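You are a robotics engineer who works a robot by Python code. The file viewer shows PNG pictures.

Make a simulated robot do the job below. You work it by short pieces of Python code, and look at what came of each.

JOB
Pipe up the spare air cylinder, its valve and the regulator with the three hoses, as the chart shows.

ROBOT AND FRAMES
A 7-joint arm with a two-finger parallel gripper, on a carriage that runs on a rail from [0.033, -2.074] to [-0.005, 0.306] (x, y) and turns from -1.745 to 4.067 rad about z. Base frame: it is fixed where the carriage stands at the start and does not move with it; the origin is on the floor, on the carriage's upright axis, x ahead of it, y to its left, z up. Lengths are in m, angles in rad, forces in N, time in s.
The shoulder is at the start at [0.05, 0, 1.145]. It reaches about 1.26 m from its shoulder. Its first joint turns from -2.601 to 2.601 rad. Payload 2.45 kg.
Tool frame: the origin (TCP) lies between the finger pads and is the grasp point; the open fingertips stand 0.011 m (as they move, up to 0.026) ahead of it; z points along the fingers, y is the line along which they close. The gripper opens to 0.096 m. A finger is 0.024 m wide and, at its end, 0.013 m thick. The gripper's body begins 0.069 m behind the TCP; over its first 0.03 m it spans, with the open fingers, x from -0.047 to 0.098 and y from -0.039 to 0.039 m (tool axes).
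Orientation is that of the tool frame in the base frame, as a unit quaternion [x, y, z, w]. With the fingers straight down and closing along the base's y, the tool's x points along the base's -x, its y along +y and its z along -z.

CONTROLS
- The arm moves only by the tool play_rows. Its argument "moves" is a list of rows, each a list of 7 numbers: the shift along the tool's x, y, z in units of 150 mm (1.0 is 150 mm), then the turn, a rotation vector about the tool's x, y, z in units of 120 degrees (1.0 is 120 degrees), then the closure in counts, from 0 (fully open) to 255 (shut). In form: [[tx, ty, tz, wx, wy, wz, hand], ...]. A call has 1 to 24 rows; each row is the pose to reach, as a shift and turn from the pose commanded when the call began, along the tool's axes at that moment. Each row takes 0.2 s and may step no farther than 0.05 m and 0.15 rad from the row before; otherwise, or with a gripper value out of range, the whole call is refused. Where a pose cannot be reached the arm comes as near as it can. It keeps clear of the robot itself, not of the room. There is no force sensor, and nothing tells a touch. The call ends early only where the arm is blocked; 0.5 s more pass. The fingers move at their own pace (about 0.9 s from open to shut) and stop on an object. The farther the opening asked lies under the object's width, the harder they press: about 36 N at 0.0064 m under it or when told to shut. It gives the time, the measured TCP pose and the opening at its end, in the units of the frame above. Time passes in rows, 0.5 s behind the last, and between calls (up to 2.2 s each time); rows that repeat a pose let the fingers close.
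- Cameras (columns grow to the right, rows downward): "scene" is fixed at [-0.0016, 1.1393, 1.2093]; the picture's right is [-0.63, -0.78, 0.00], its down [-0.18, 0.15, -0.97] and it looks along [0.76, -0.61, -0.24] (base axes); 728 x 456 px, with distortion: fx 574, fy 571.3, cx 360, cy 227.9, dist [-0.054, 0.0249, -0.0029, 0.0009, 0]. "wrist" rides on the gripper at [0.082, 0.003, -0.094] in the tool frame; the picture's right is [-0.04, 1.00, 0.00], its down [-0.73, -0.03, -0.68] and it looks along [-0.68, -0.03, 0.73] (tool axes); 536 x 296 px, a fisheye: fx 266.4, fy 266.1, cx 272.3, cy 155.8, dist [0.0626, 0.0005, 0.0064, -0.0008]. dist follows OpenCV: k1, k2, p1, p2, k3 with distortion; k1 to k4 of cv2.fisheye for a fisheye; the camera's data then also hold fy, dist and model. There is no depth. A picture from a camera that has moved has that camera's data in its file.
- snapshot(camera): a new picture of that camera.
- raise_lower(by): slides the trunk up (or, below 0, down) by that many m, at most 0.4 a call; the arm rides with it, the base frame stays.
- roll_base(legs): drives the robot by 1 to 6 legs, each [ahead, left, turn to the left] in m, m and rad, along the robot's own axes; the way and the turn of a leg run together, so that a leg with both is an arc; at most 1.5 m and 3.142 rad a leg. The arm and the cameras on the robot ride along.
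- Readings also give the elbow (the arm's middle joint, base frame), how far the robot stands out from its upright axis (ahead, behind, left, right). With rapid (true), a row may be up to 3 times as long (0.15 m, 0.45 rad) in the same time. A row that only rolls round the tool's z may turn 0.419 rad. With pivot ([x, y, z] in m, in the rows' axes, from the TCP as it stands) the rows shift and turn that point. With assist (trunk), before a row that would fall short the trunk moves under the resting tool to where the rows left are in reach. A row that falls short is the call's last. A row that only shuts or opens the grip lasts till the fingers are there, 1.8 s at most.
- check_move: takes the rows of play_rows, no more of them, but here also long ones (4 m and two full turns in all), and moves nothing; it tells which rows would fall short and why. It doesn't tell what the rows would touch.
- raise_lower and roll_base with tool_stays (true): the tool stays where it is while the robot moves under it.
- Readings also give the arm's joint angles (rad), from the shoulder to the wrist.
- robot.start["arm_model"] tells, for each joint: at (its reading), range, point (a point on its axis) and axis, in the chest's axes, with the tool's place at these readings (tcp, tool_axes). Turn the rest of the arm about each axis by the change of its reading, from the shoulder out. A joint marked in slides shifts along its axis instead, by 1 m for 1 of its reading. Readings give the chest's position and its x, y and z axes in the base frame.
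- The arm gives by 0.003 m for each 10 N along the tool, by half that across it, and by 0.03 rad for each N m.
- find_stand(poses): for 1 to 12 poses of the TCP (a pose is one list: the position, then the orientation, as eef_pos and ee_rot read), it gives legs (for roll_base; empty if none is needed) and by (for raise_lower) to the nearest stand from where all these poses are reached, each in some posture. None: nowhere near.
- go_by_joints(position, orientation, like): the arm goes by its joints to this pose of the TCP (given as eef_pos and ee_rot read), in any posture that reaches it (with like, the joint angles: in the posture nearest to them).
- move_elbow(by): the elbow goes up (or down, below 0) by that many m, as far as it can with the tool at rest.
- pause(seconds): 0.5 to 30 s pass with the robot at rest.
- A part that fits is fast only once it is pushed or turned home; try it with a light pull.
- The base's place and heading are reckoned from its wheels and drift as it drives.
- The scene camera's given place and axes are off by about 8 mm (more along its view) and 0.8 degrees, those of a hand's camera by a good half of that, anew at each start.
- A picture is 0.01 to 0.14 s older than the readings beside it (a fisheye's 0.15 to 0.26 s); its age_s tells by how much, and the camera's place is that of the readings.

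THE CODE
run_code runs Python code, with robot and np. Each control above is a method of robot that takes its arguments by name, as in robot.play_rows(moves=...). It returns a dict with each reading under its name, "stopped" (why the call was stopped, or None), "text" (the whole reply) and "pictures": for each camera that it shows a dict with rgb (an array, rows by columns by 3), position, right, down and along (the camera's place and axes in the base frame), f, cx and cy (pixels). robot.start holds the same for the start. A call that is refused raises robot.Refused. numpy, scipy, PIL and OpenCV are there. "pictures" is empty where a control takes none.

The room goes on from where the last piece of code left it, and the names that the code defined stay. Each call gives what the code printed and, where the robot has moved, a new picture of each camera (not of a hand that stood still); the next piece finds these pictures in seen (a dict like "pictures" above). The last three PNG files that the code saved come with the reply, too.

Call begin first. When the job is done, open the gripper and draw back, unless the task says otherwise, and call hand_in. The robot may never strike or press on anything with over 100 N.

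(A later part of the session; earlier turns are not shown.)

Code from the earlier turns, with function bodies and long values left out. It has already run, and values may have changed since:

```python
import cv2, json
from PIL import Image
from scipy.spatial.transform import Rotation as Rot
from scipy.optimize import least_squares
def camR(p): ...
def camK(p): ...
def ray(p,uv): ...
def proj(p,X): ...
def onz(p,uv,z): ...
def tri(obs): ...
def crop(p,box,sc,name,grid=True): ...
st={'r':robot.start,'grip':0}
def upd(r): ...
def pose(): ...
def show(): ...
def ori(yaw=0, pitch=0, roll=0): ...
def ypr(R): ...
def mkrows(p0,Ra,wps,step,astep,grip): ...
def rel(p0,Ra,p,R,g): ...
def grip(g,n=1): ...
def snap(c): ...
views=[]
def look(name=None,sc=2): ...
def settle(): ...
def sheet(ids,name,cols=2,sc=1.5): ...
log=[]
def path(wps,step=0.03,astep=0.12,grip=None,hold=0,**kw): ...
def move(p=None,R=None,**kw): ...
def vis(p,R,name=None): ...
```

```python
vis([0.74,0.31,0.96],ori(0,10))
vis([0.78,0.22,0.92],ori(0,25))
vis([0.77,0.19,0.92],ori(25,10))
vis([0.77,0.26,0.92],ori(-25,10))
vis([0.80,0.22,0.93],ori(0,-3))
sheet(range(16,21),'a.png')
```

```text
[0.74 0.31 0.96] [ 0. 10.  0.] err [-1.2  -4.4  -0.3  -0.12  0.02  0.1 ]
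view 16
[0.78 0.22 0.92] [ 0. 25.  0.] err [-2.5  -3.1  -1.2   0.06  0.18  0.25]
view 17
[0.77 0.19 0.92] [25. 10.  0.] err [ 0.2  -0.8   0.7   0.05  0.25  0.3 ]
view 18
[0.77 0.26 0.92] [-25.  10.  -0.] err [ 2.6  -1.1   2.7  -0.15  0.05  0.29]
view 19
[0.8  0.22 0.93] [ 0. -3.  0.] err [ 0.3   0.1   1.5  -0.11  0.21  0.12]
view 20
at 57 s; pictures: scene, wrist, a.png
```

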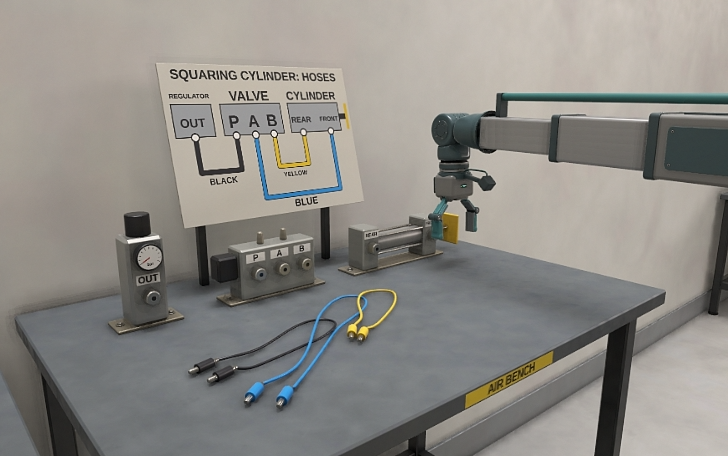

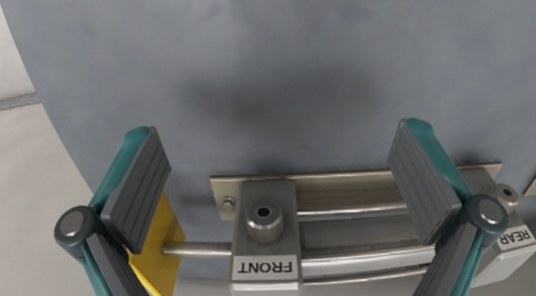

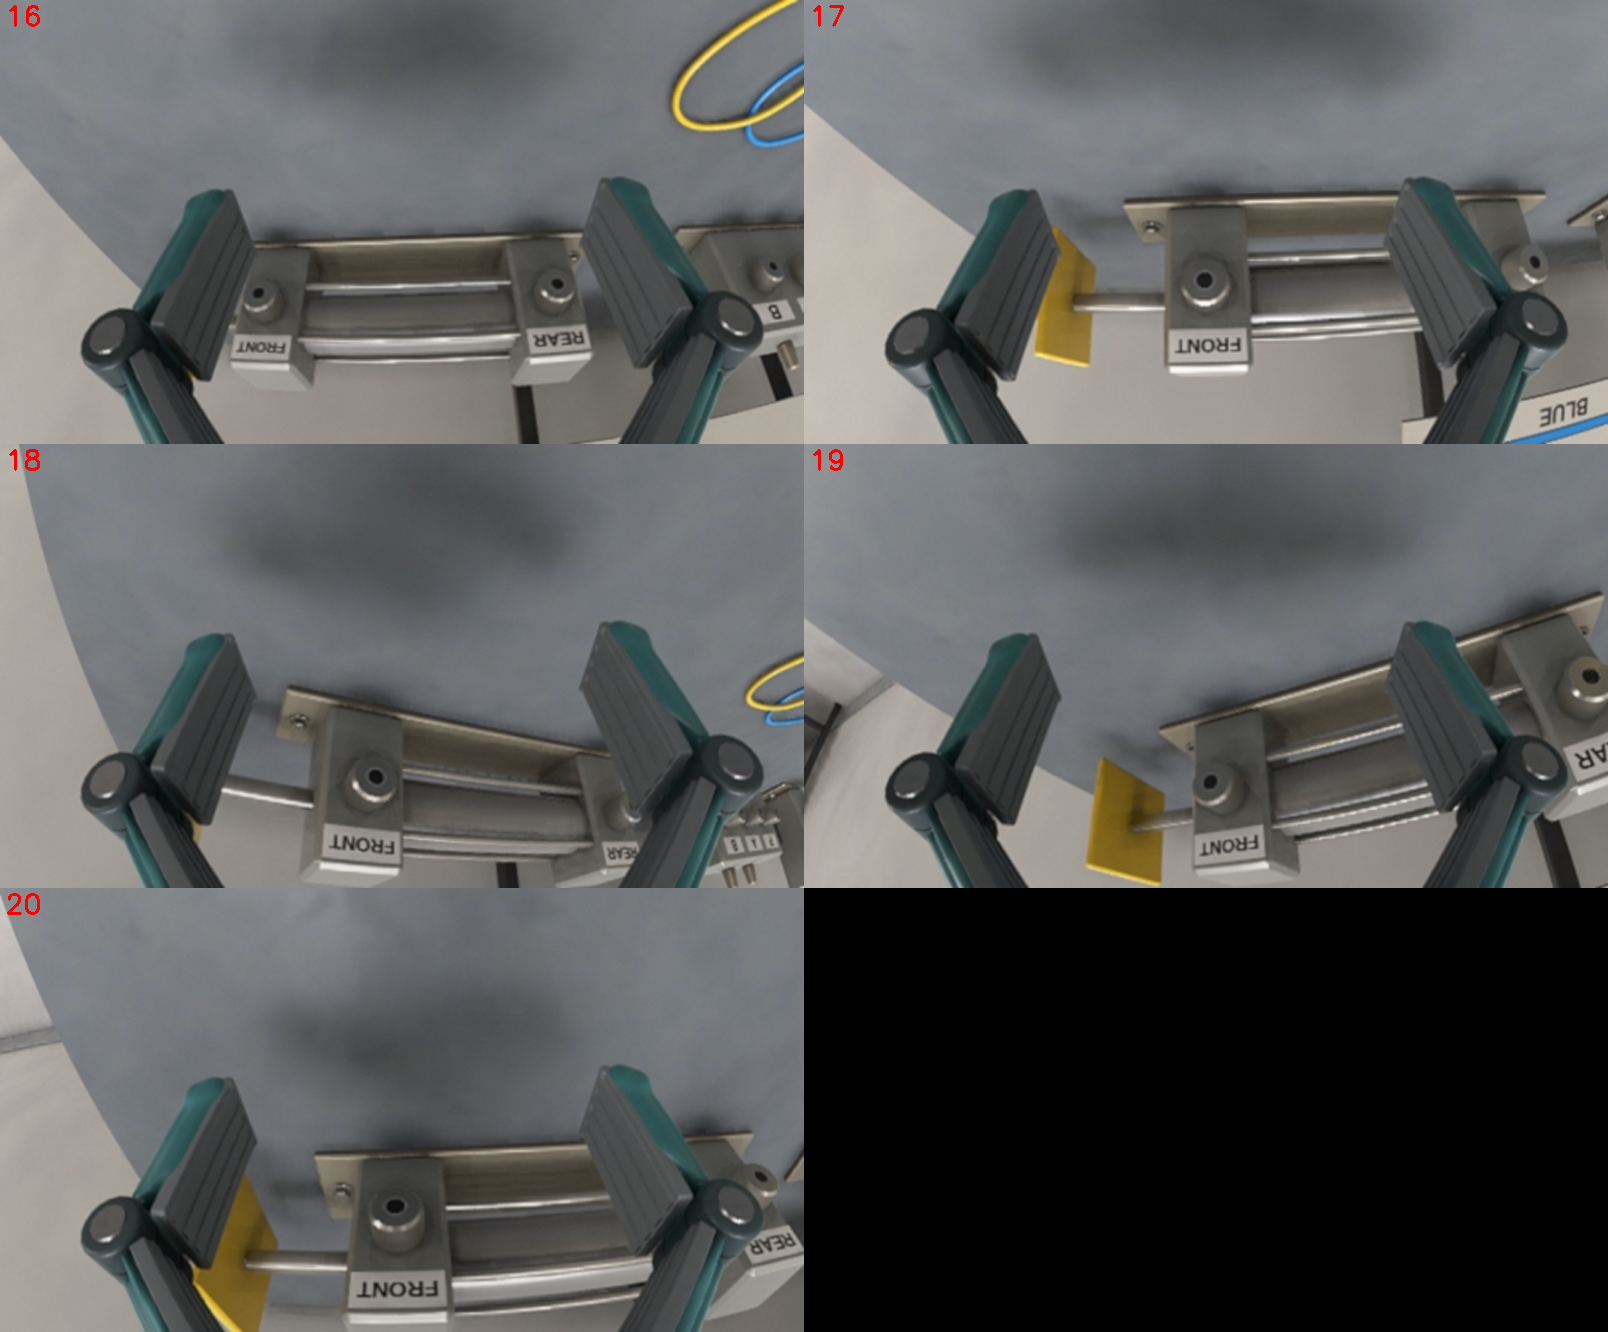

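```python
def hole(p,uv,rad=9):
    g=cv2.cvtColor(p['rgb'],cv2.COLOR_RGB2GRAY).astype(np.float32)
    sc=6;x0,y0=int(uv[0])-rad-3,int(uv[1])-rad-3;n=2*rad+7
    if x0<0 or y0<0 or x0+n>536 or y0+n>296: return None
    pa=cv2.resize(g[y0:y0+n,x0:x0+n],None,fx=sc,fy=sc,interpolation=cv2.INTER_CUBIC)
    sm=cv2.GaussianBlur(pa,(0,0),sc*1.3)
    yy,xx=np.mgrid[:n*sc,:n*sc];cu=(uv[0]-x0+.5)*sc;cv=(uv[1]-y0+.5)*sc
    m=np.hypot(xx-cu,yy-cv)<4*sc
    i=np.argmin(np.where(m,sm,999));cy,cx=divmod(i,n*sc)
    # radial edges
    pts=[]
    from scipy.ndimage import map_coordinates
    ps=cv2.GaussianBlur(pa,(0,0),sc*0.4)
    for it in range(2):
        pts=[]
        for a in np.linspace(0,2*np.pi,36,endpoint=False):
            t=np.arange(0,rad*sc*0.9,.5);v=map_coordinates(ps,[cy+t*np.sin(a),cx+t*np.cos(a)],order=1,mode='nearest')
            dv=np.gradient(v);lo=v[:6].mean()
            j=np.argmax(v>lo+12); 
            if j==0: continue
            k=j+np.argmax(dv[j-3 if j>3 else 0:j+18])-(3 if j>3 else j)
            pts.append([cx+t[min(k,len(t)-1)]*np.cos(a),cy+t[min(k,len(t)-1)]*np.sin(a)])
        if len(pts)<20: return None
        (cx,cy),ax,an=cv2.fitEllipse(np.array(pts,np.float32))
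    return np.array([(cx+.5)/sc-.5+x0,(cy+.5)/sc-.5+y0]),np.array(ax)/sc
init={'B':[(1,(192.5,181)),(2,(180.5,186)),(3,(173,190.5)),(5,(177,200))],'A':[(1,(255,179.5)),(2,(252,184)),(3,(245,204)),(5,(254.5,199))],'P':[(1,(320,177)),(2,(327.5,181.5)),(3,(309,215)),(5,(335,196))],
'OUT':[(8,(281.5,184)),(9,(272.5,222)),(10,(291.5,220)),(11,(282,221.5))],'REAR':[(12,(250,183)),(13,(253,219)),(14,(271,228.5)),(15,(247.5,210.5))],'FRONT':[(17,(267.5,185.5)),(18,(250.5,221.5)),(19,(271,225)),(20,(263,212))]}
PT={}
for k,l in init.items():
    X,e=tri([(views[i],hole(views[i],uv)[0]) for i,uv in l]);PT[k]=X;print(k,X,e)
print(views[20]['position'],views[20]['tp'])
for i in [1,5,12,20]:
    v=views[i];Rt=Rot.from_quat(v['tq']);print(Rt.inv().apply(v['position']-v['tp']),(Rt.inv()*Rot.from_matrix(camR(v))).as_rotvec())
```

```text
B [0.8589 0.5575 0.9122] [array([-0.3,  2.1]), array([3.2, 1.4]), array([-2.2, -3. ]), array([-0., -2.])]
A [0.8587 0.6137 0.9118] [array([0.4, 2.1]), array([2. , 1.2]), array([-1.8, -2.5]), array([-0.1, -1.6])]
P [0.8588 0.6702 0.9113] [array([1.2, 2. ]), array([0.4, 0.9]), array([-1.3, -2. ]), array([-0.2, -1.3])]
OUT [0.8538 0.8617 0.9147] [array([-0.2,  2.5]), array([-0.3, -0.3]), array([ 0.4, -1.4]), array([-0.1, -1.3])]
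REAR [0.8619 0.3885 0.9142] [array([1.6, 3.6]), array([-1.6, -1.4]), array([-0.6, -1.8]), array([ 0.5, -0.7])]
FRONT [0.8668 0.2096 0.9139] [array([-0.3,  2.9]), array([-0.5, -0.6]), array([ 0.6, -2. ]), array([ 0. , -0.6])]
[0.7231 0.2221 1.0289] [0.7991 0.2194 0.9309]
[ 0.0827  0.0037 -0.0929] [-0.5769 -0.5998  1.5293]
[ 0.0817  0.0029 -0.0931] [-0.5747 -0.5985  1.5306]
[ 0.0828  0.0022 -0.0935] [-0.5768 -0.6001  1.53  ]
[ 0.0814  0.0025 -0.0936] [-0.5748 -0.5968  1.5304]
at 57 s; pictures: none, as the robot has not moved
```

```python
rels=[(Rot.from_quat(v['tq']).inv().apply(v['position']-v['tp']),(Rot.from_quat(v['tq']).inv()*Rot.from_matrix(camR(v)))) for v in views]
T0=np.mean([a for a,b in rels],0);RC0=Rot.concatenate([b for a,b in rels]).mean()
print(T0,np.std([a for a,b in rels],0),np.degrees(np.std([(RC0.inv()*b).as_rotvec() for a,b in rels],0)))
def toolpose(v):
    Ra=Rot.from_quat(v['tq']);Rb=Rot.from_matrix(camR(v))*RC0.inv()
    R=Rot.concatenate([Ra,Rb]).mean()
    return (v['tp']+v['position']-R.apply(T0))/2,R
HE=np.zeros(6)
def cam(v,he=None,d=None,tool=False):
    he=HE if he is None else he
    p,R=(np.zeros(3),Rot.identity()) if tool else v.setdefault('_tp',toolpose(v))
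    if d is not None: p=p+d[:3];R=Rot.from_rotvec(d[3:])*R
    M=(R*RC0*Rot.from_rotvec(he[3:])).as_matrix()
    q={k:v[k] for k in('f','fy','cx','cy','dist','model','rgb')};q.update(position=p+R.apply(T0+he[:3]),right=M[:,0],down=M[:,1],along=M[:,2]);return q
names=list(PT)
obs=[]
def fingerfree(uv):
    u,v=uv
    if v<115: return True
    L=np.array([(120,120),(162,120),(176,170),(145,255),(155,296),(80,296),(48,235),(60,205),(85,200)],np.float32)
    Rr=np.array([(396,112),(435,115),(480,188),(514,205),(510,240),(470,296),(408,296),(416,245),(381,165)],np.float32)
    return cv2.pointPolygonTest(L,(float(u),float(v)),True)<-4 and cv2.pointPolygonTest(Rr,(float(u),float(v)),True)<-4
def collect():
    obs=[]
    for i,v in enumerate(views[:21]):
        c=cam(v)
        for k in names:
            uv=proj(c,PT[k])[0];d=PT[k]-c['position']
            if not(15<uv[0]<520 and 15<uv[1]<282) or not fingerfree(uv) or d[0]/np.linalg.norm(d)<0.62 or np.linalg.norm(d)>0.3: continue
            h=hole(v,uv)
            if h is None or np.linalg.norm(h[0]-uv)>5: continue
            obs.append((i,k,h[0],h[1]))
    return obs
def ba(obs,sp=0.0005,sr=0.0015):
    ids=sorted({o[0] for o in obs})
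    def f(x):
        he=x[:6];P=x[6:24].reshape(6,3);D=x[24:].reshape(-1,6);cs={i:cam(views[i],he,D[j]) for j,i in enumerate(ids)}
        r=[(proj(cs[i],P[names.index(k)])[0]-uv)/0.25 for i,k,uv,_ in obs]
        return np.r_[np.ravel(r),he[:3]/0.004,he[3:]/0.008,(D[:,:3]/sp).ravel(),(D[:,3:]/sr).ravel()]
    x0=np.r_[HE,np.ravel([PT[k] for k in names]),np.zeros(6*len(ids))]
    so=least_squares(f,x0,loss='soft_l1',x_scale=0.001);return so,ids
obs=collect();so,ids=ba(obs);x=so.x
cov=np.linalg.inv(so.jac.T@so.jac);sd=np.sqrt(np.diag(cov))
print(len(obs),x[:6],sd[:6]);print(x[6:24].reshape(6,3),sd[6:24].reshape(6,3));print(np.c_[ids,x[24:].reshape(-1,6)*1000].round(2))
print(np.abs(so.fun[:2*len(obs)]).max()*.25,np.std(so.fun[:2*len(obs)])*.25)
```

```text
[ 0.0821  0.0031 -0.0928] [0.0008 0.0009 0.0006] [0.0954 0.0741 0.064 ]
29 [ 0.0003 -0.0011  0.0073  0.0078 -0.0035 -0.0119] [0.0016 0.0015 0.0032 0.0062 0.0045 0.0036]
[[0.8612 0.5556 0.9054]
 [0.8597 0.6121 0.905 ]
 [0.8587 0.668  0.9042]
 [0.8534 0.8599 0.9068]
 [0.8614 0.3878 0.9051]
 [0.8656 0.2088 0.9063]] [[0.0013 0.0015 0.0037]
 [0.0012 0.0013 0.0037]
 [0.0012 0.0013 0.0037]
 [0.001  0.0013 0.0037]
 [0.0014 0.0013 0.0036]
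 [0.0011 0.0013 0.0038]]
[[ 1.   -0.04  0.43  3.87 -0.17 -0.45  0.34]
 [ 2.    1.93  0.57  0.63  0.32 -0.31  0.39]
 [ 3.   -0.13 -1.14 -0.21  0.13  0.19 -0.35]
 [ 4.   -0.53 -0.09 -0.33 -0.53  0.3   0.01]
 [ 5.    2.64 -0.74  0.15  0.05 -0.23 -0.49]
 [ 8.    0.21  0.26  1.98  0.06 -0.42  0.17]
 [ 9.   -0.17  0.02 -0.4  -0.09  0.25  0.06]
 [10.   -0.02  0.14 -0.15  0.05  0.11  0.09]
 [11.   -0.02 -0.58 -0.03 -0.04  0.02 -0.22]
 [12.   -0.67  1.03  1.33 -3.4  -0.31  0.72]
 [13.   -0.07 -1.2  -1.24 -0.14  0.4  -0.37]
 [14.   -0.52 -0.3  -2.36  0.19  0.46 -0.38]
 [15.   -0.21  0.62 -0.41  0.14  0.22  0.18]
 [17.    0.17  0.39  2.18  0.   -0.42  0.26]
 [18.    0.02 -0.52 -0.24 -0.09  0.19 -0.32]
 [19.    0.09  0.17 -0.78  0.98  0.36 -0.29]
 [20.    0.41  0.03  0.63 -0.03 -0.31  0.05]]
0.26295156848416923 0.112608556672064
at 57 s; pictures: none, as the robot has not moved
```

```python
p0,Rq=st['c']
for d in [(0,0,0),(0,.002,0),(0,0,0),(0,-.002,0),(0,0,0),(0,0,.002),(0,0,0),(0,0,-.002),(0,0,0),(0,.02,0),(0,0,0),(0,-.02,0),(0,0,0),(-.02,0,0),(0,0,0),(0,0,.02),(0,0,0)]:
    move(p0+d,Rq,hold=2);v=snap('wrist');uv=proj(v,PT['FRONT'])[0];h=hole(v,uv)
    print(np.array(d)*1000,log[-1].round(2),h[0].round(2),(h[0]-uv).round(2),st['r']['joint angles'],st['r']['chest position'])
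```

```text
[0 0 0] [-1.   -0.6   1.   -0.23  0.21  0.12] [263.13 211.78] [0.09 0.57] [0.08, 1.574, 0.155, 0.155, -0.007, -1.632, -0.084] [-0.0045, 0.2823, 1.1444]
[0. 2. 0.] [ 0.6  -1.9  -0.2  -0.23  0.21  0.12] [261.91 212.35] [1.15 2.1 ] [0.079, 1.573, 0.155, 0.155, -0.007, -1.63, -0.082] [-0.0045, 0.2823, 1.1444]
[0 0 0] [ 0.5  -1.6  -0.8  -0.23  0.21  0.12] [263.92 212.05] [-0.85  0.87] [0.08, 1.573, 0.155, 0.155, -0.007, -1.63, -0.084] [-0.0045, 0.2823, 1.1444]
[ 0. -2.  0.] [ 1.1  -2.5  -0.1  -0.23  0.21  0.12] [266.71 211.89] [-1.29 -0.96] [0.084, 1.573, 0.155, 0.155, -0.007, -1.63, -0.087] [-0.0045, 0.2822, 1.1444]
[0 0 0] [ 1.1  -1.8  -0.7  -0.23  0.21  0.12] [264.6  211.27] [1.88 1.03] [0.08, 1.573, 0.155, 0.155, -0.007, -1.63, -0.084] [-0.0045, 0.2822, 1.1444]
[0. 0. 2.] [ 1.3  -1.8  -0.9  -0.23  0.21  0.12] [264.4  209.86] [0.22 0.09] [0.08, 1.574, 0.155, 0.155, -0.007, -1.632, -0.084] [-0.0045, 0.2823, 1.1444]
[0 0 0] [ 1.3  -1.7   0.3  -0.23  0.21  0.12] [264.4 211.5] [ 2.27 -0.58] [0.08, 1.573, 0.155, 0.155, -0.007, -1.63, -0.084] [-0.0045, 0.2823, 1.1444]
[ 0.  0. -2.] [ 1.8  -1.7  -0.7  -0.23  0.21  0.12] [264.59 214.14] [1.69 1.19] [0.082, 1.569, 0.155, 0.155, -0.007, -1.627, -0.086] [-0.0045, 0.2823, 1.1444]
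[0 0 0] [-0.4  -1.6   0.4  -0.23  0.21  0.12] [264.97 212.06] [1.98 0.36] [0.082, 1.573, 0.155, 0.155, -0.007, -1.63, -0.086] [-0.0045, 0.2823, 1.1444]
[ 0. 20.  0.] [ 0.9  -1.4   1.   -0.23  0.21  0.12] [230.34 212.02] [-1.42  0.48] [0.054, 1.573, 0.155, 0.155, -0.007, -1.63, -0.058] [-0.0045, 0.2823, 1.1444]
[0 0 0] [-0.3  -1.7  -0.5  -0.11  0.21  0.12] [260.13 213.24] [-2.45 -0.62] [0.08, 1.573, 0.155, 0.155, -0.007, -1.628, -0.084] [-0.0045, 0.2824, 1.1444]
[  0. -20.   0.] [ 0.1  -0.6   0.   -0.11  0.21  0.12] [295.47 211.83] [1.84 0.48] [0.106, 1.573, 0.157, 0.157, -0.007, -1.628, -0.112] [-0.0045, 0.2824, 1.1444]
[0 0 0] [ 0.8  -3.2  -0.8  -0.23  0.21  0.12] [269.25 212.05] [4.27 1.03] [0.082, 1.571, 0.155, 0.155, -0.009, -1.628, -0.086] [-0.0045, 0.2822, 1.1444]
[-20.   0.   0.] [ 3.2  -2.9   0.7  -0.23  0.21  0.12] [267.9  227.62] [ 0.73 -0.17] [0.086, 1.573, 0.147, 0.147, -0.007, -1.628, -0.089] [-0.0044, 0.2823, 1.1444]
[0 0 0] [ 2.5  -4.   -1.4  -0.23  0.44  0.12] [269.05 214.15] [1.55 2.17] [0.084, 1.571, 0.157, 0.157, -0.009, -1.63, -0.087] [-0.0046, 0.2823, 1.1444]
[ 0.  0. 20.] [ 3.   -3.   -0.6  -0.11  0.21  0.  ] [267.06 189.44] [1.54 1.25] [0.082, 1.597, 0.157, 0.157, -0.007, -1.653, -0.086] [-0.0045, 0.2823, 1.1444]
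[0 0 0] [ 3.2  -2.5   1.1  -0.11  0.21  0.  ] [266.59 206.92] [ 0.2  -0.78] [0.082, 1.573, 0.157, 0.157, -0.007, -1.63, -0.086] [-0.0046, 0.2823, 1.1444]
at 69 s; pictures: scene, wrist
```

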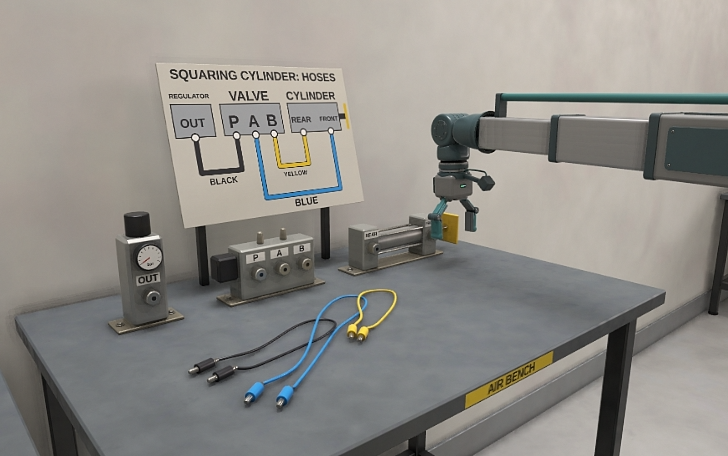

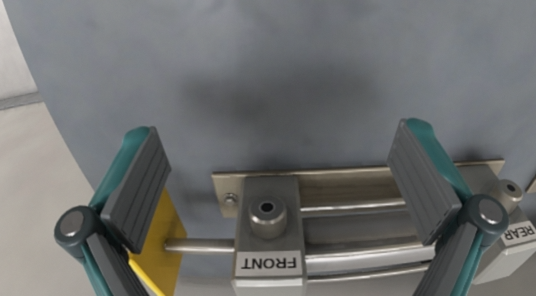

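```python
def path(wps,step=0.03,astep=0.12,grip=None,hold=0,sync=True,**kw):
    if grip is not None: st['grip']=grip
    p0,Ra=pose() if sync else st['c']; ab=mkrows(p0,Ra,wps,step,astep,None); ab+= [ab[-1]]*hold
    while ab:
        ch,ab=ab[:24],ab[24:]
        r=upd(robot.play_rows(moves=[rel(p0,Ra,p,R,st['grip']) for p,R in ch],**kw))
        if r.get('stopped'):
            print(r['text']); st['c']=pose(); raise RuntimeError('stopped')
        p0,Ra=ch[-1]; st['c']=(p0,Ra)
    p,R=pose(); log.append(np.r_[(p-p0)*1000,np.degrees((R*Ra.inv()).as_rotvec())])
    return r
path([([0.72,0.25,0.98],ori(0,0)),([0.68,0.5,0.98],ori(70,0))])
vis([0.655,0.615,0.92],ori(135,0),'a.png')
vis([0.635,0.635,0.885],ori(135,0),'b.png')
show()
```

```text
[0.655 0.615 0.92 ] [135.  -0.   0.] err [ 1.   -1.2   0.6  -0.36  0.03 -0.28]
view 21
[0.635 0.635 0.885] [135.  -0.   0.] err [-2.8   0.6  -3.1   0.07  0.47  0.18]
view 22
t 77.0 p [0.6321 0.6355 0.8818] ypr [135.18   0.38   0.28] w 0.0961 q [-0.543, 1.504, 0.113, 0.113, 0.005, -1.508, -1.819]
at 77 s; pictures: scene, wrist, a.png, b.png
```

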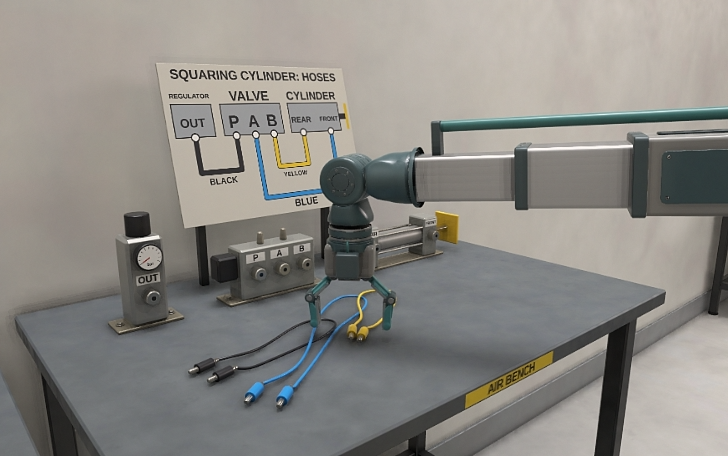

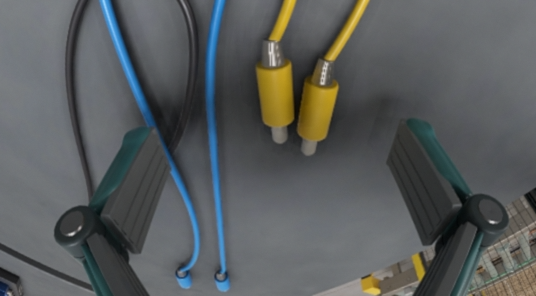

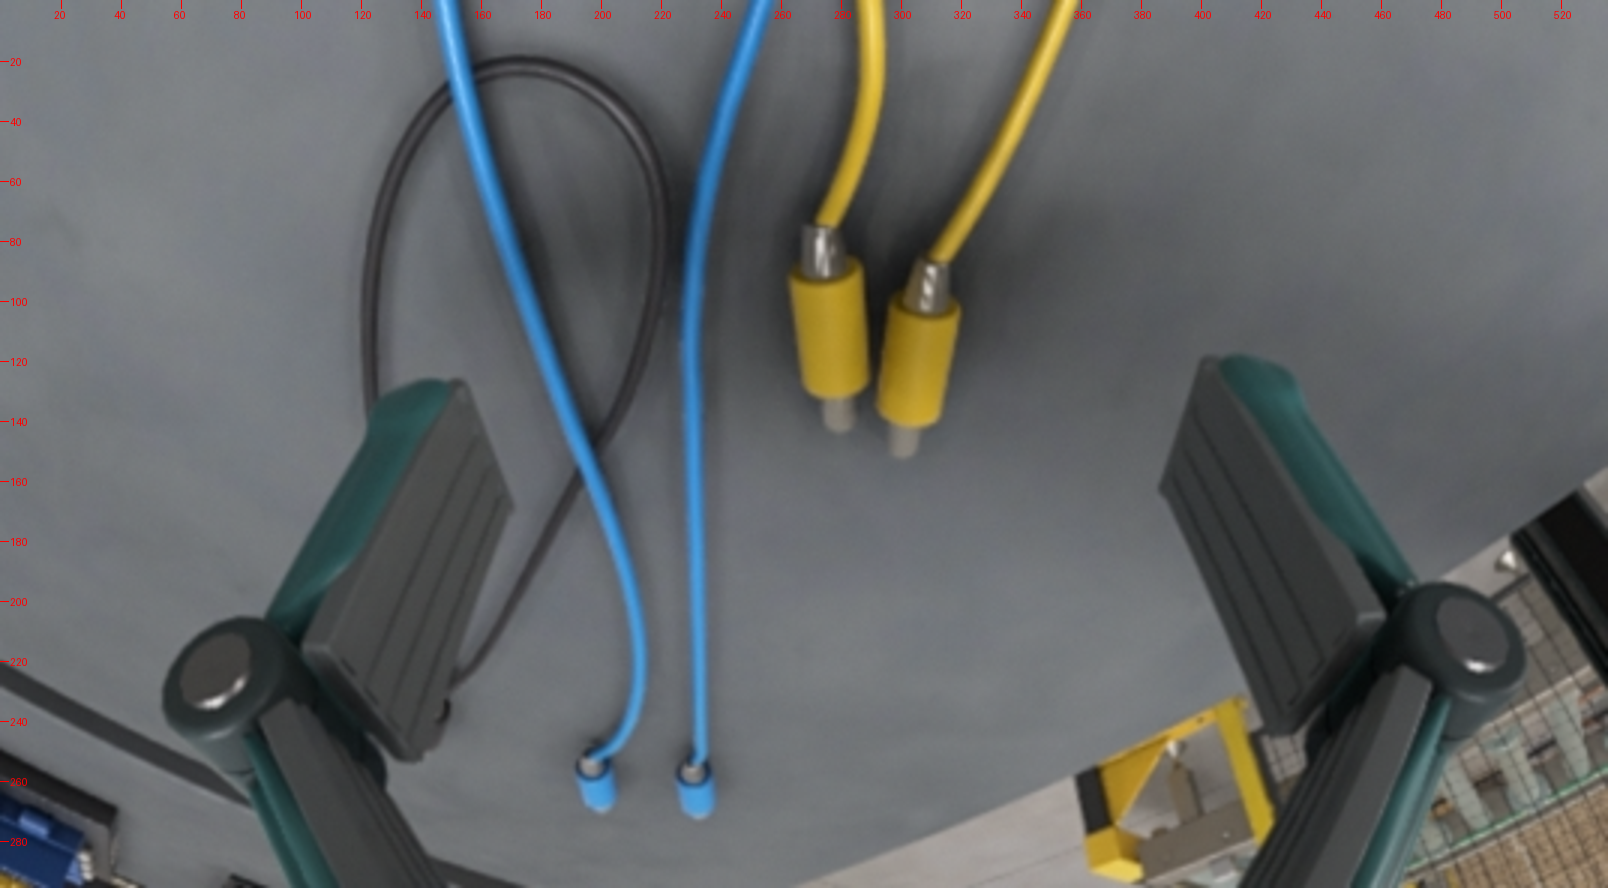

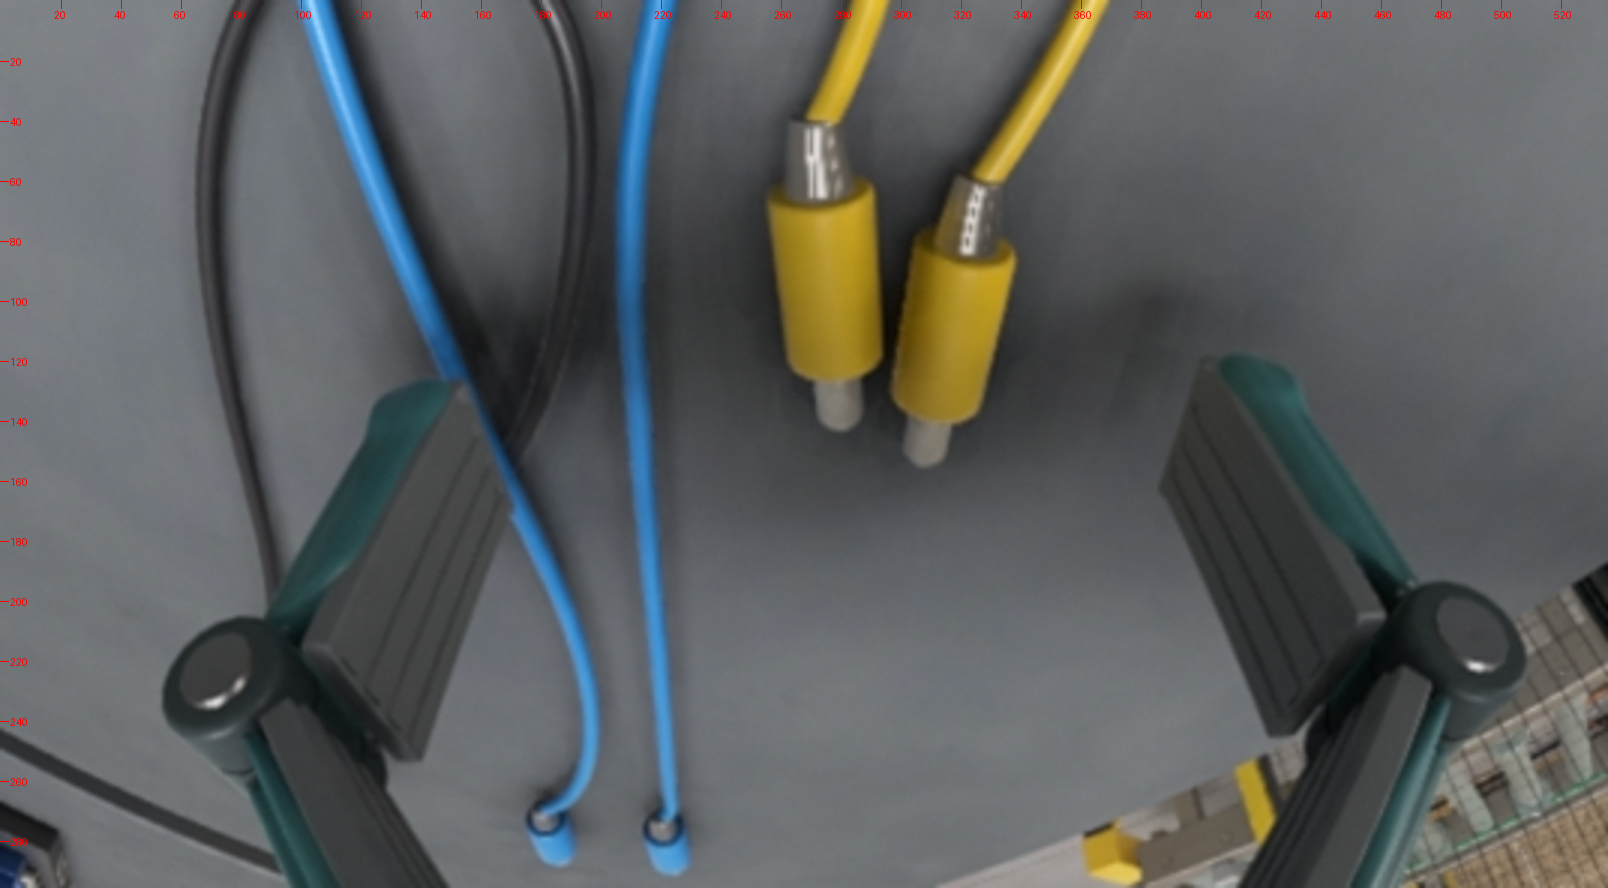

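```python
move([0.635,0.635,0.92],ori(135,0))
vis([0.61,0.61,0.90],ori(45,0),'a.png')
vis([0.635,0.635,0.90],ori(45,-20),'b.png')
vis([0.61,0.62,0.90],ori(-10,0))
vis([0.64,0.63,0.90],ori(90,10))
crop(views[22],(90,105,190,265),6,'c.png')
A=np.array(crop(views[22],(90,105,190,265),6,None));B=np.array(crop(views[22],(370,105,470,265),6,None));Image.fromarray(np.hstack([A,B])).save('c.png')
```

```text
[0.61 0.61 0.9 ] [45. -0.  0.] err [-0.8   1.4   1.7  -0.21 -0.09 -0.33]
view 23
[0.635 0.635 0.9  ] [ 45. -20.   0.] err [-0.7  -1.1   0.5   0.1   0.25  0.12]
view 24
[0.61 0.62 0.9 ] [-10.  -0.   0.] err [ 0.6   1.7  -0.6   0.11 -0.01 -0.1 ]
view 25
[0.64 0.63 0.9 ] [90. 10.  0.] err [-2.1  -0.7   0.6  -0.1  -0.33  0.05]
view 26
at 91 s; pictures: scene, wrist, a.png, b.png, c.png
```

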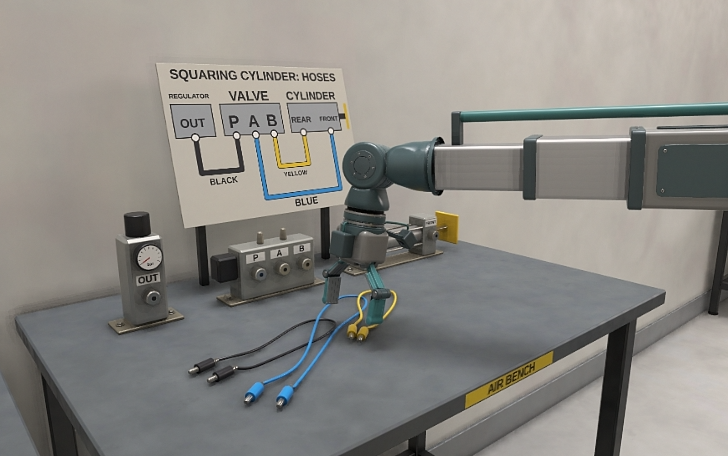

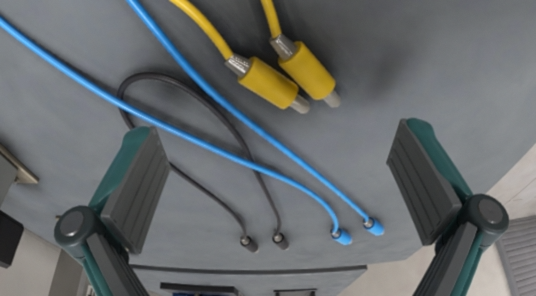

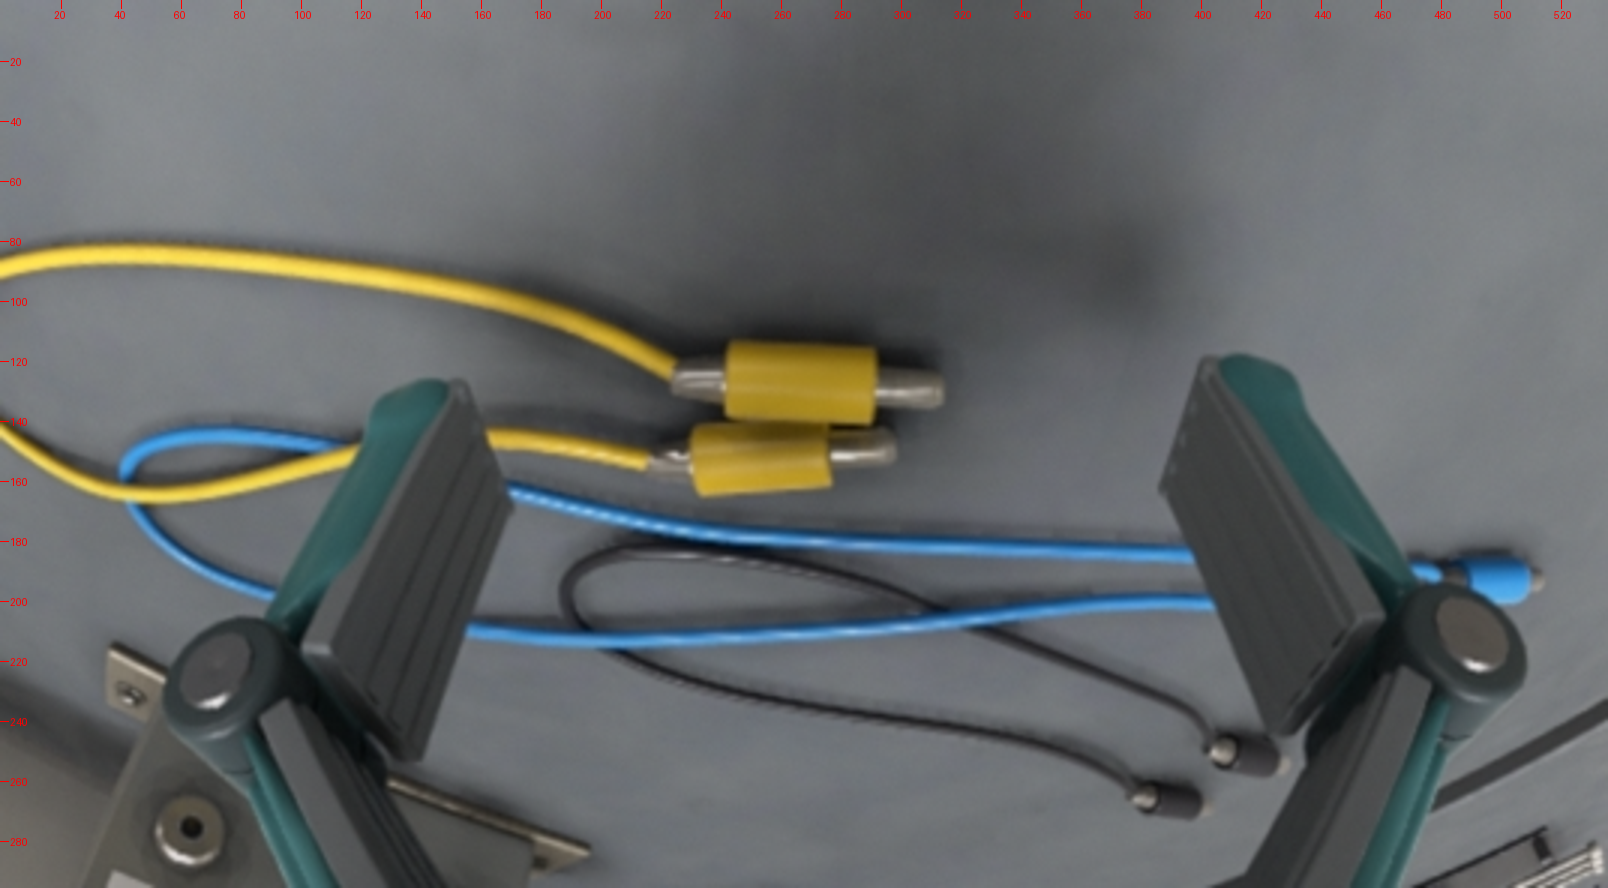

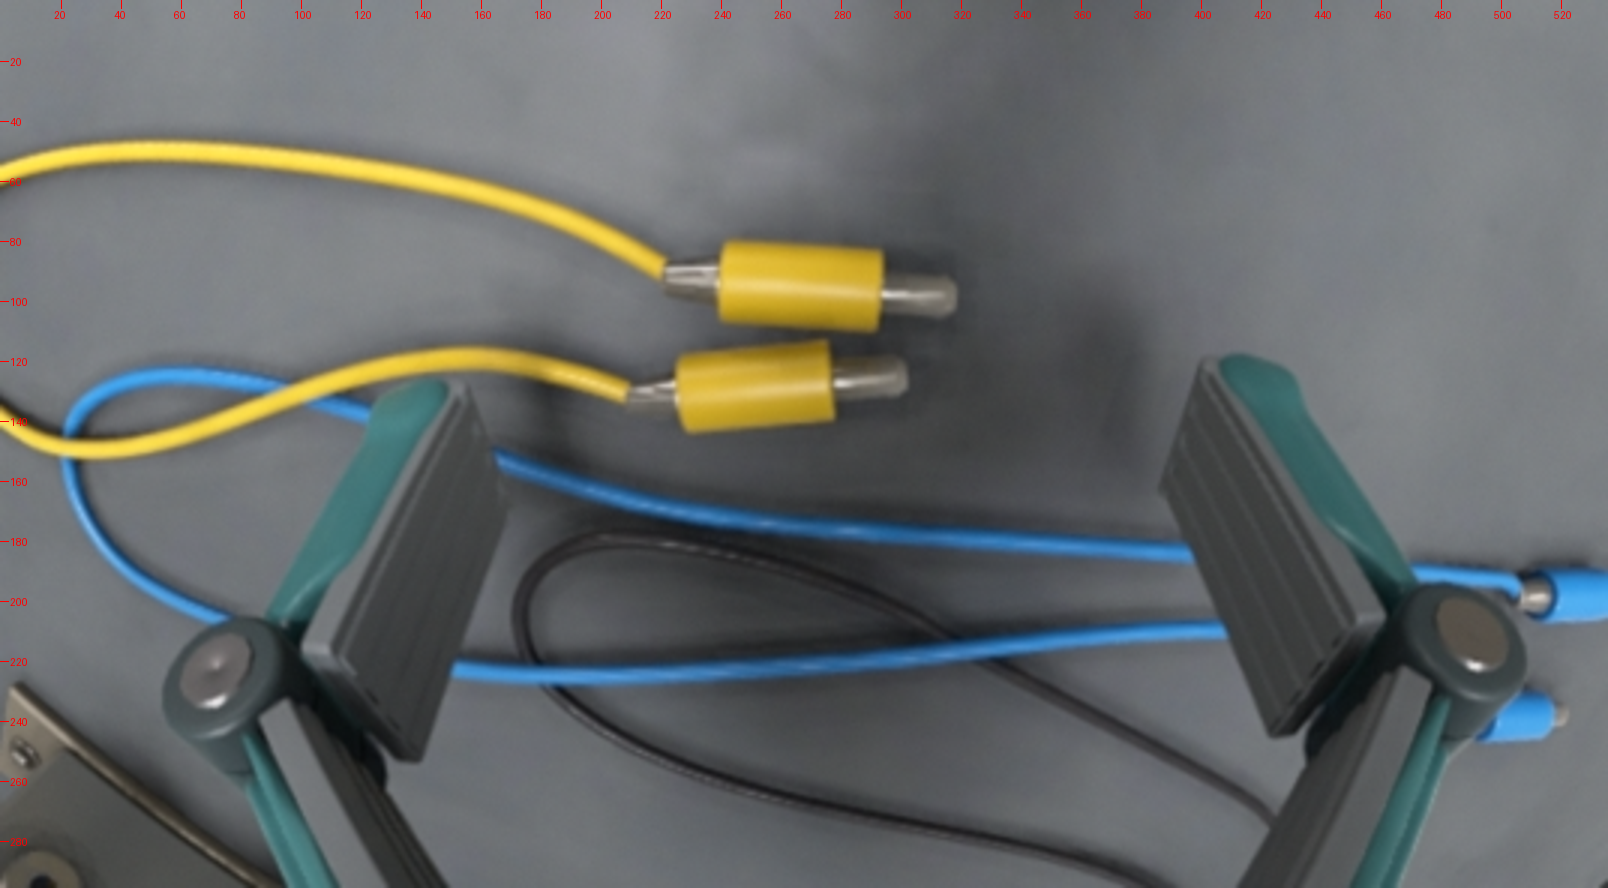

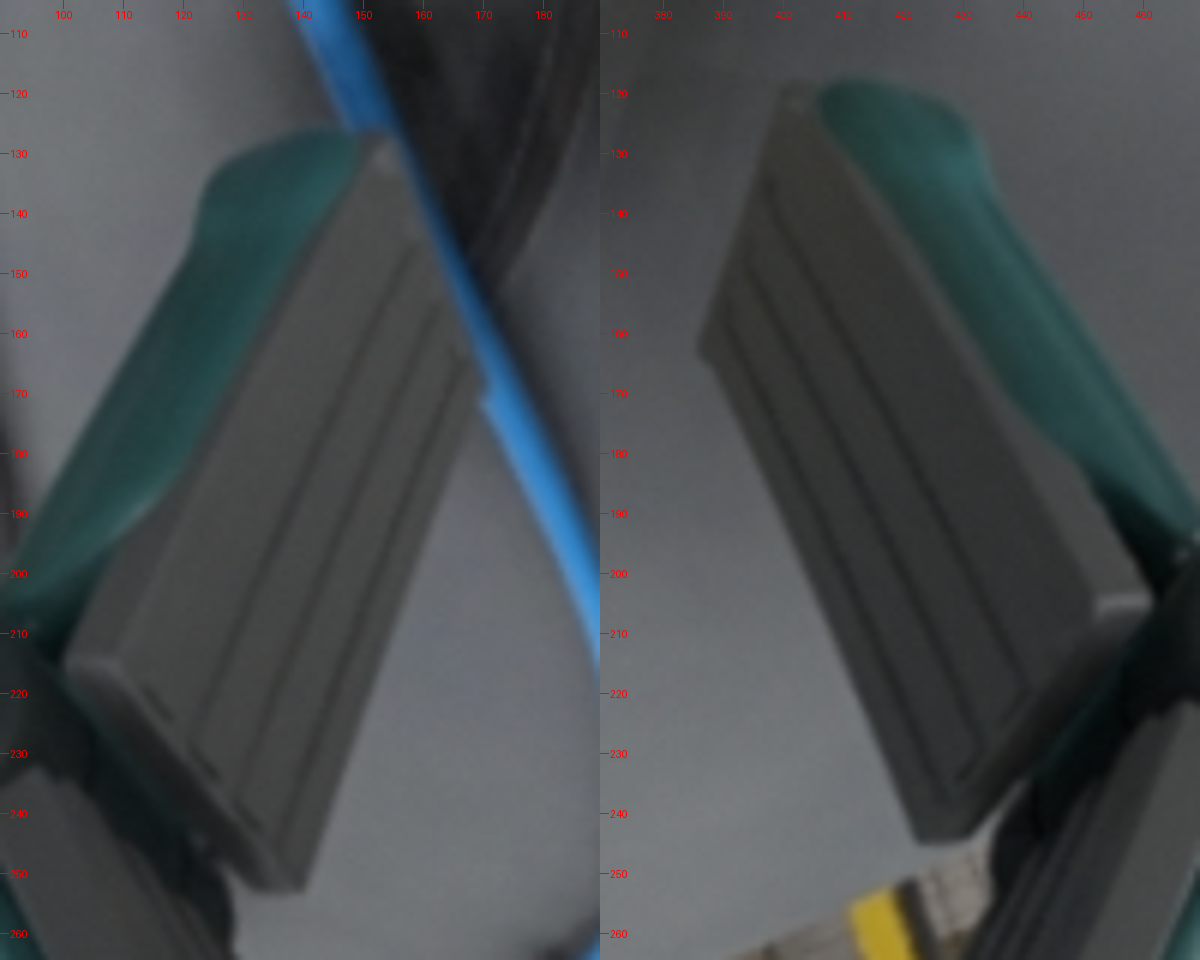

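```python
padL=[(155,127),(171.5,169),(109,215),(140,253)];padR=[(400,119),(385.5,162.5),(452,205),(422.5,245)]
for he in (np.zeros(6),so.x[:6]):
    c=cam(views[22],he,tool=True)
    for a,b in zip(padL,padR):
        o,d=ray(c,a);A=o+d*(-0.048-o[1])/d[1];o,d=ray(c,b);B=o+d*(0.048-o[1])/d[1];print(A*1000,B*1000,(A+B)*500)
# plug end-face centres (front face of body, tip, rear of body)
for i in (23,24):
    pass
Y2={'tip':[(23,(313.5,128.5)),(24,(318,98.5)),(22,(307.5,151)),(21,(300,149))],'rear':[(23,(223.5,126.5)),(24,(220.5,92)),(22,(326,61)),(21,(310.5,87))]}
for k,l in Y2.items(): print(k,tri([(cam(views[i],np.zeros(6)),uv) for i,uv in l]),tri([(cam(views[i],so.x[:6]),uv) for i,uv in l]))
```

```text
[ 22.0443 -48.      -8.087 ] [ 28.1415  48.     -16.5172] [ 25.0929   0.     -12.3021]
[ -2.6693 -48.      -8.2034] [  5.3504  48.     -16.0515] [  1.3406   0.     -12.1274]
[ 23.453  -48.     -53.2653] [ 29.8539  48.     -57.3204] [ 26.6534   0.     -55.2929]
[ -0.2123 -48.     -53.3889] [  8.5472  48.     -57.212 ] [  4.1675   0.     -55.3005]
[ 24.4908 -48.      -3.3304] [27.5453 48.     -5.6684] [26.018  -0.     -4.4994]
[  0.2697 -48.      -2.9938] [ 4.2316 48.     -5.2415] [ 2.2507  0.     -4.1176]
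[ 24.987  -48.     -46.8169] [ 29.4568  48.     -48.2075] [ 27.2219   0.     -47.5122]
[  1.5892 -48.     -46.6315] [  7.8533  48.     -48.0265] [  4.7212   0.     -47.329 ]
tip (array([0.604 , 0.6389, 0.8615]), [array([-1.8, -2.8]), array([-2.5, -3.4]), array([-4.4,  2.9]), array([-0.9,  1.9])]) (array([0.6044, 0.6383, 0.8511]), [array([-0.6, -3. ]), array([-1.5,  2.5]), array([-1.8,  1.2]), array([1.4, 1.2])])
rear (array([0.6393, 0.5957, 0.864 ]), [array([-3.2, -2.5]), array([-1.8, -2.3]), array([-5.6,  5.3]), array([-0.7,  0.7])]) (array([0.6405, 0.5946, 0.8545]), [array([-2.1, -2.6]), array([0.2, 3.3]), array([-2.1,  3.2]), array([ 2.2, -0.3])])
at 91 s; pictures: none, as the robot has not moved
```

```python
def chroma(rgb,col):
    a=rgb.astype(np.float32)
    if col=='y': return (a[...,0]+a[...,1])/2-a[...,2]
    if col=='b': return a[...,2]-a[...,0]-10
    return 110-a.mean(2)
def contour_pts(rgb,col,thr,sc=4):
    m=cv2.resize(chroma(rgb,col),None,fx=sc,fy=sc,interpolation=cv2.INTER_CUBIC)>thr
    cs,_=cv2.findContours(m.astype(np.uint8),cv2.RETR_LIST,cv2.CHAIN_APPROX_NONE)
    return (np.vstack([c[::6,0] for c in cs if len(c)>20])+.5)/sc-.5
def frame(a):
    a=a/np.linalg.norm(a);u=np.cross(a,[0.1,0.2,1.]) if abs(a[2])<0.9 else np.cross(a,[1.,0,0]);u/=np.linalg.norm(u);return a,u,np.cross(a,u)
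TH=np.linspace(0,2*np.pi,48,endpoint=False)
def ring(c,a,r):
    a,u,w=frame(a);return c+r*(np.outer(np.cos(TH),u)+np.outer(np.sin(TH),w))
from scipy.spatial import ConvexHull
def hull(c,rings):
    P=proj(c,np.vstack(rings));return ConvexHull(P)
def sdist(h,pts): return (pts@h.equations[:,:2].T+h.equations[:,2]).max(1)
def axis(yaw,pit=0): return np.array([np.cos(yaw)*np.cos(pit),np.sin(yaw)*np.cos(pit),np.sin(pit)])
# body centres by hand
C={'y2':[(21,(306,119)),(22,(316,108)),(23,(266,126)),(24,(266,95)),(26,(307,70)),(0,(198,101))],'y1':[(21,(276,109)),(22,(275,93)),(23,(253,152)),(24,(251,128)),(26,(269,83)),(0,(206,118))]}
def ba2(obs,sp=0.0012,sr=0.002):
    ids=sorted({o[0] for o in obs});nm=sorted({o[1] for o in obs})
    P0=[tri([(cam(views[o[0]],np.zeros(6)),o[2]) for o in obs if o[1]==k])[0] for k in nm];n=len(nm)*3
    def f(x):
        he=x[:6];P=x[6:6+n].reshape(-1,3);D=x[6+n:].reshape(-1,6);cs={i:cam(views[i],he,D[j]) for j,i in enumerate(ids)}
        r=[(proj(cs[i],P[nm.index(k)])[0]-uv)/(0.3 if k in names else 1.0) for i,k,uv,_ in obs]
        return np.r_[np.ravel(r),he[:3]/0.03,he[3:]/0.01,(D[:,:3]/sp).ravel(),(D[:,3:]/sr).ravel()]
    so=least_squares(f,np.r_[np.zeros(6),np.ravel(P0),np.zeros(6*len(ids))],x_scale=0.001);x=so.x
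    sd=np.sqrt(np.diag(np.linalg.inv(so.jac.T@so.jac)))
    print('he',x[:6],sd[:6],'cost',so.cost*2,len(so.fun)-len(x));print(dict(zip(nm,x[6:6+n].reshape(-1,3))));print(np.c_[ids,x[6+n:].reshape(-1,6)*1000].round(1))
    return x,nm,ids
ob2=obs+[(i,k,np.array(uv,float),None) for k,l in C.items() for i,uv in l]
x,nm,ids=ba2(ob2)
c=cam(views[22],x[:6],tool=True)
for a,b in zip(padL,padR):
    o,d=ray(c,a);A=o+d*(-0.048-o[1])/d[1];o,d=ray(c,b);B=o+d*(0.048-o[1])/d[1];print(A*1000,B*1000,(A+B)*500)
```

```text
he [-0.0016 -0.0027  0.0078  0.0022  0.007  -0.0138] [0.0014 0.0012 0.002  0.0051 0.0048 0.0027] cost 58.69157725557162 58
{'A': array([0.859 , 0.6129, 0.907 ]), 'B': array([0.8604, 0.5576, 0.9075]), 'FRONT': array([0.8685, 0.2096, 0.9071]), 'OUT': array([0.8534, 0.8604, 0.9085]), 'P': array([0.8578, 0.6679, 0.9063]), 'REAR': array([0.8616, 0.3883, 0.9066]), 'y1': array([0.6438, 0.6228, 0.856 ]), 'y2': array([0.6233, 0.6152, 0.8553])}
[[ 0.   1.1  0.8  0.1  0.4 -0.6  0.4]
 [ 1.  -0.1  0.2  3.  -0.4 -0.8  0.1]
 [ 2.   2.1  0.7  0.4  0.5 -0.1  0.3]
 [ 3.  -0.3 -1.3 -0.6  0.1  0.2 -0.3]
 [ 4.  -1.4 -0.1 -0.6 -0.3  0.2 -0.2]
 [ 5.   1.5 -0.6  0.  -0.1 -0.1 -0.2]
 [ 8.   0.5  0.3  1.3  0.  -0.3  0.1]
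 [ 9.  -0.2 -0.1 -0.6 -0.1  0.1 -0. ]
 [10.  -0.1  0.2 -0.5  0.   0.1  0. ]
 [11.  -0.2 -0.3 -0.2 -0.   0.  -0.1]
 [12.  -1.8  0.9  1.2 -1.8 -0.2  0.7]
 [13.  -0.1 -1.6 -1.5 -0.1  0.4 -0.4]
 [14.  -1.2 -0.2 -2.5  0.3  0.7 -0.2]
 [15.  -0.5  0.6 -0.8  0.1  0.2  0.1]
 [17.   0.5  0.7  1.5 -0.  -0.4  0.2]
 [18.   0.4 -1.4 -0.2 -0.1  0.  -0.4]
 [19.   0.2  1.5 -1.   1.3  0.3 -0.1]
 [20.   0.9  0.5  1.1  0.  -0.3  0.1]
 [21.  -0.5 -0.9 -0.3 -0.2  0.1  0. ]
 [22.  -0.8  0.4  0.3  0.   0.  -0.1]
 [23.  -0.6 -1.3 -1.1 -0.2  0.2 -0.1]
 [24.  -0.5 -0.  -0.   0.   0.   0. ]
 [26.   1.2  1.   1.   0.1 -0.1 -0. ]]
[ 22.3987 -48.      -3.9008] [24.807 48.    -4.703] [23.6028  0.     -4.3019]
[ -1.8768 -48.      -3.3595] [ 1.5097 48.     -4.7564] [-0.1836 -0.     -4.0579]
[ 23.4614 -48.     -47.0599] [ 26.6738  48.     -47.5938] [ 25.0676   0.     -47.3269]
[  0.153 -48.    -46.857] [  4.9401  48.     -47.6885] [  2.5466   0.     -47.2727]
at 91 s; pictures: none, as the robot has not moved
```

```python
def ba3(obs,sp=0.0012,sr=0.002):
    ids=sorted({o[0] for o in obs});nm=sorted({o[1] for o in obs})
    P0=[tri([(cam(views[o[0]],np.zeros(6)),o[2]) for o in obs if o[1]==k])[0] for k in nm];n=len(nm)*3
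    def f(x):
        he=x[:6];P=x[6:6+n].reshape(-1,3);D=x[6+n:-1].reshape(-1,6);cs={i:cam(views[i],he,D[j]) for j,i in enumerate(ids)}
        for c in cs.values(): c['f']*=1+x[-1];c['fy']*=1+x[-1]
        r=[(proj(cs[i],P[nm.index(k)])[0]-uv)/(0.3 if k in names else 1.0) for i,k,uv,_ in obs]
        return np.r_[np.ravel(r),he[:3]/0.03,he[3:]/0.01,(D[:,:3]/sp).ravel(),(D[:,3:]/sr).ravel()]
    so=least_squares(f,np.r_[np.zeros(6),np.ravel(P0),np.zeros(6*len(ids)),0],x_scale=0.001);x=so.x
    sd=np.sqrt(np.diag(np.linalg.inv(so.jac.T@so.jac)))
    print('he',x[:6],sd[:6],'f',x[-1],sd[-1],'cost',so.cost*2,len(so.fun)-len(x));print(dict(zip(nm,x[6:6+n].reshape(-1,3))))
ba3(ob2)
move([0.60,0.45,0.93],ori(0,0),hold=1)
gi=[];sv=[]
for g in (0,100,170,210,255):
    grip(g,3);settle();show();look();gi.append(len(views)-1);sv.append(snap('scene'))
sheet(gi,'a.png')
uv=proj(sv[0],pose()[0])[0].astype(int);print(uv)
ims=[]
for sv_ in (sv[0],sv[2],sv[4]):
    im=sv_['rgb'].copy();ims.append(np.array(crop(im,(uv[0]-50,uv[1]-80,uv[0]+50,uv[1]+30),5,None)))
Image.fromarray(np.hstack(ims)).save('b.png')
```

```text
he [-0.011  -0.0028  0.0183  0.0042  0.0093 -0.0146] [0.0031 0.0012 0.0038 0.0051 0.0049 0.0027] f -0.055885330278295134 0.016935274424432167 cost 48.8701417782588 57
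{'A': array([0.8576, 0.6139, 0.9066]), 'B': array([0.8589, 0.5595, 0.9073]), 'FRONT': array([0.8669, 0.2104, 0.9066]), 'OUT': array([0.8528, 0.8609, 0.9073]), 'P': array([0.8562, 0.6679, 0.906 ]), 'REAR': array([0.8627, 0.3888, 0.9048]), 'y1': array([0.6429, 0.6233, 0.8563]), 'y2': array([0.6232, 0.616 , 0.8554])}
t 95.3 p [0.5999 0.4503 0.9285] ypr [ 0.11  0.11 -0.11] w 0.0961 q [-0.295, 1.573, 0.059, 0.059, -0.002, -1.569, 0.29]
view 27
t 97.1 p [0.5999 0.4503 0.9285] ypr [ 0.11  0.11 -0.11] w 0.0581 q [-0.295, 1.573, 0.059, 0.059, -0.002, -1.569, 0.29]
view 28
t 98.9 p [0.5999 0.4503 0.9285] ypr [ 0.11  0.11 -0.11] w 0.0323 q [-0.295, 1.573, 0.059, 0.059, -0.002, -1.569, 0.29]
view 29
t 100.7 p [0.5999 0.4503 0.9285] ypr [ 0.11  0.11 -0.11] w 0.0167 q [-0.295, 1.573, 0.059, 0.059, -0.002, -1.569, 0.29]
view 30
t 102.5 p [0.5999 0.4503 0.9285] ypr [ 0.11  0.11 -0.11] w 0.0 q [-0.295, 1.573, 0.059, 0.059, -0.002, -1.569, 0.29]
view 31
[456 264]
at 103 s; pictures: scene, wrist, a.png, b.png
```

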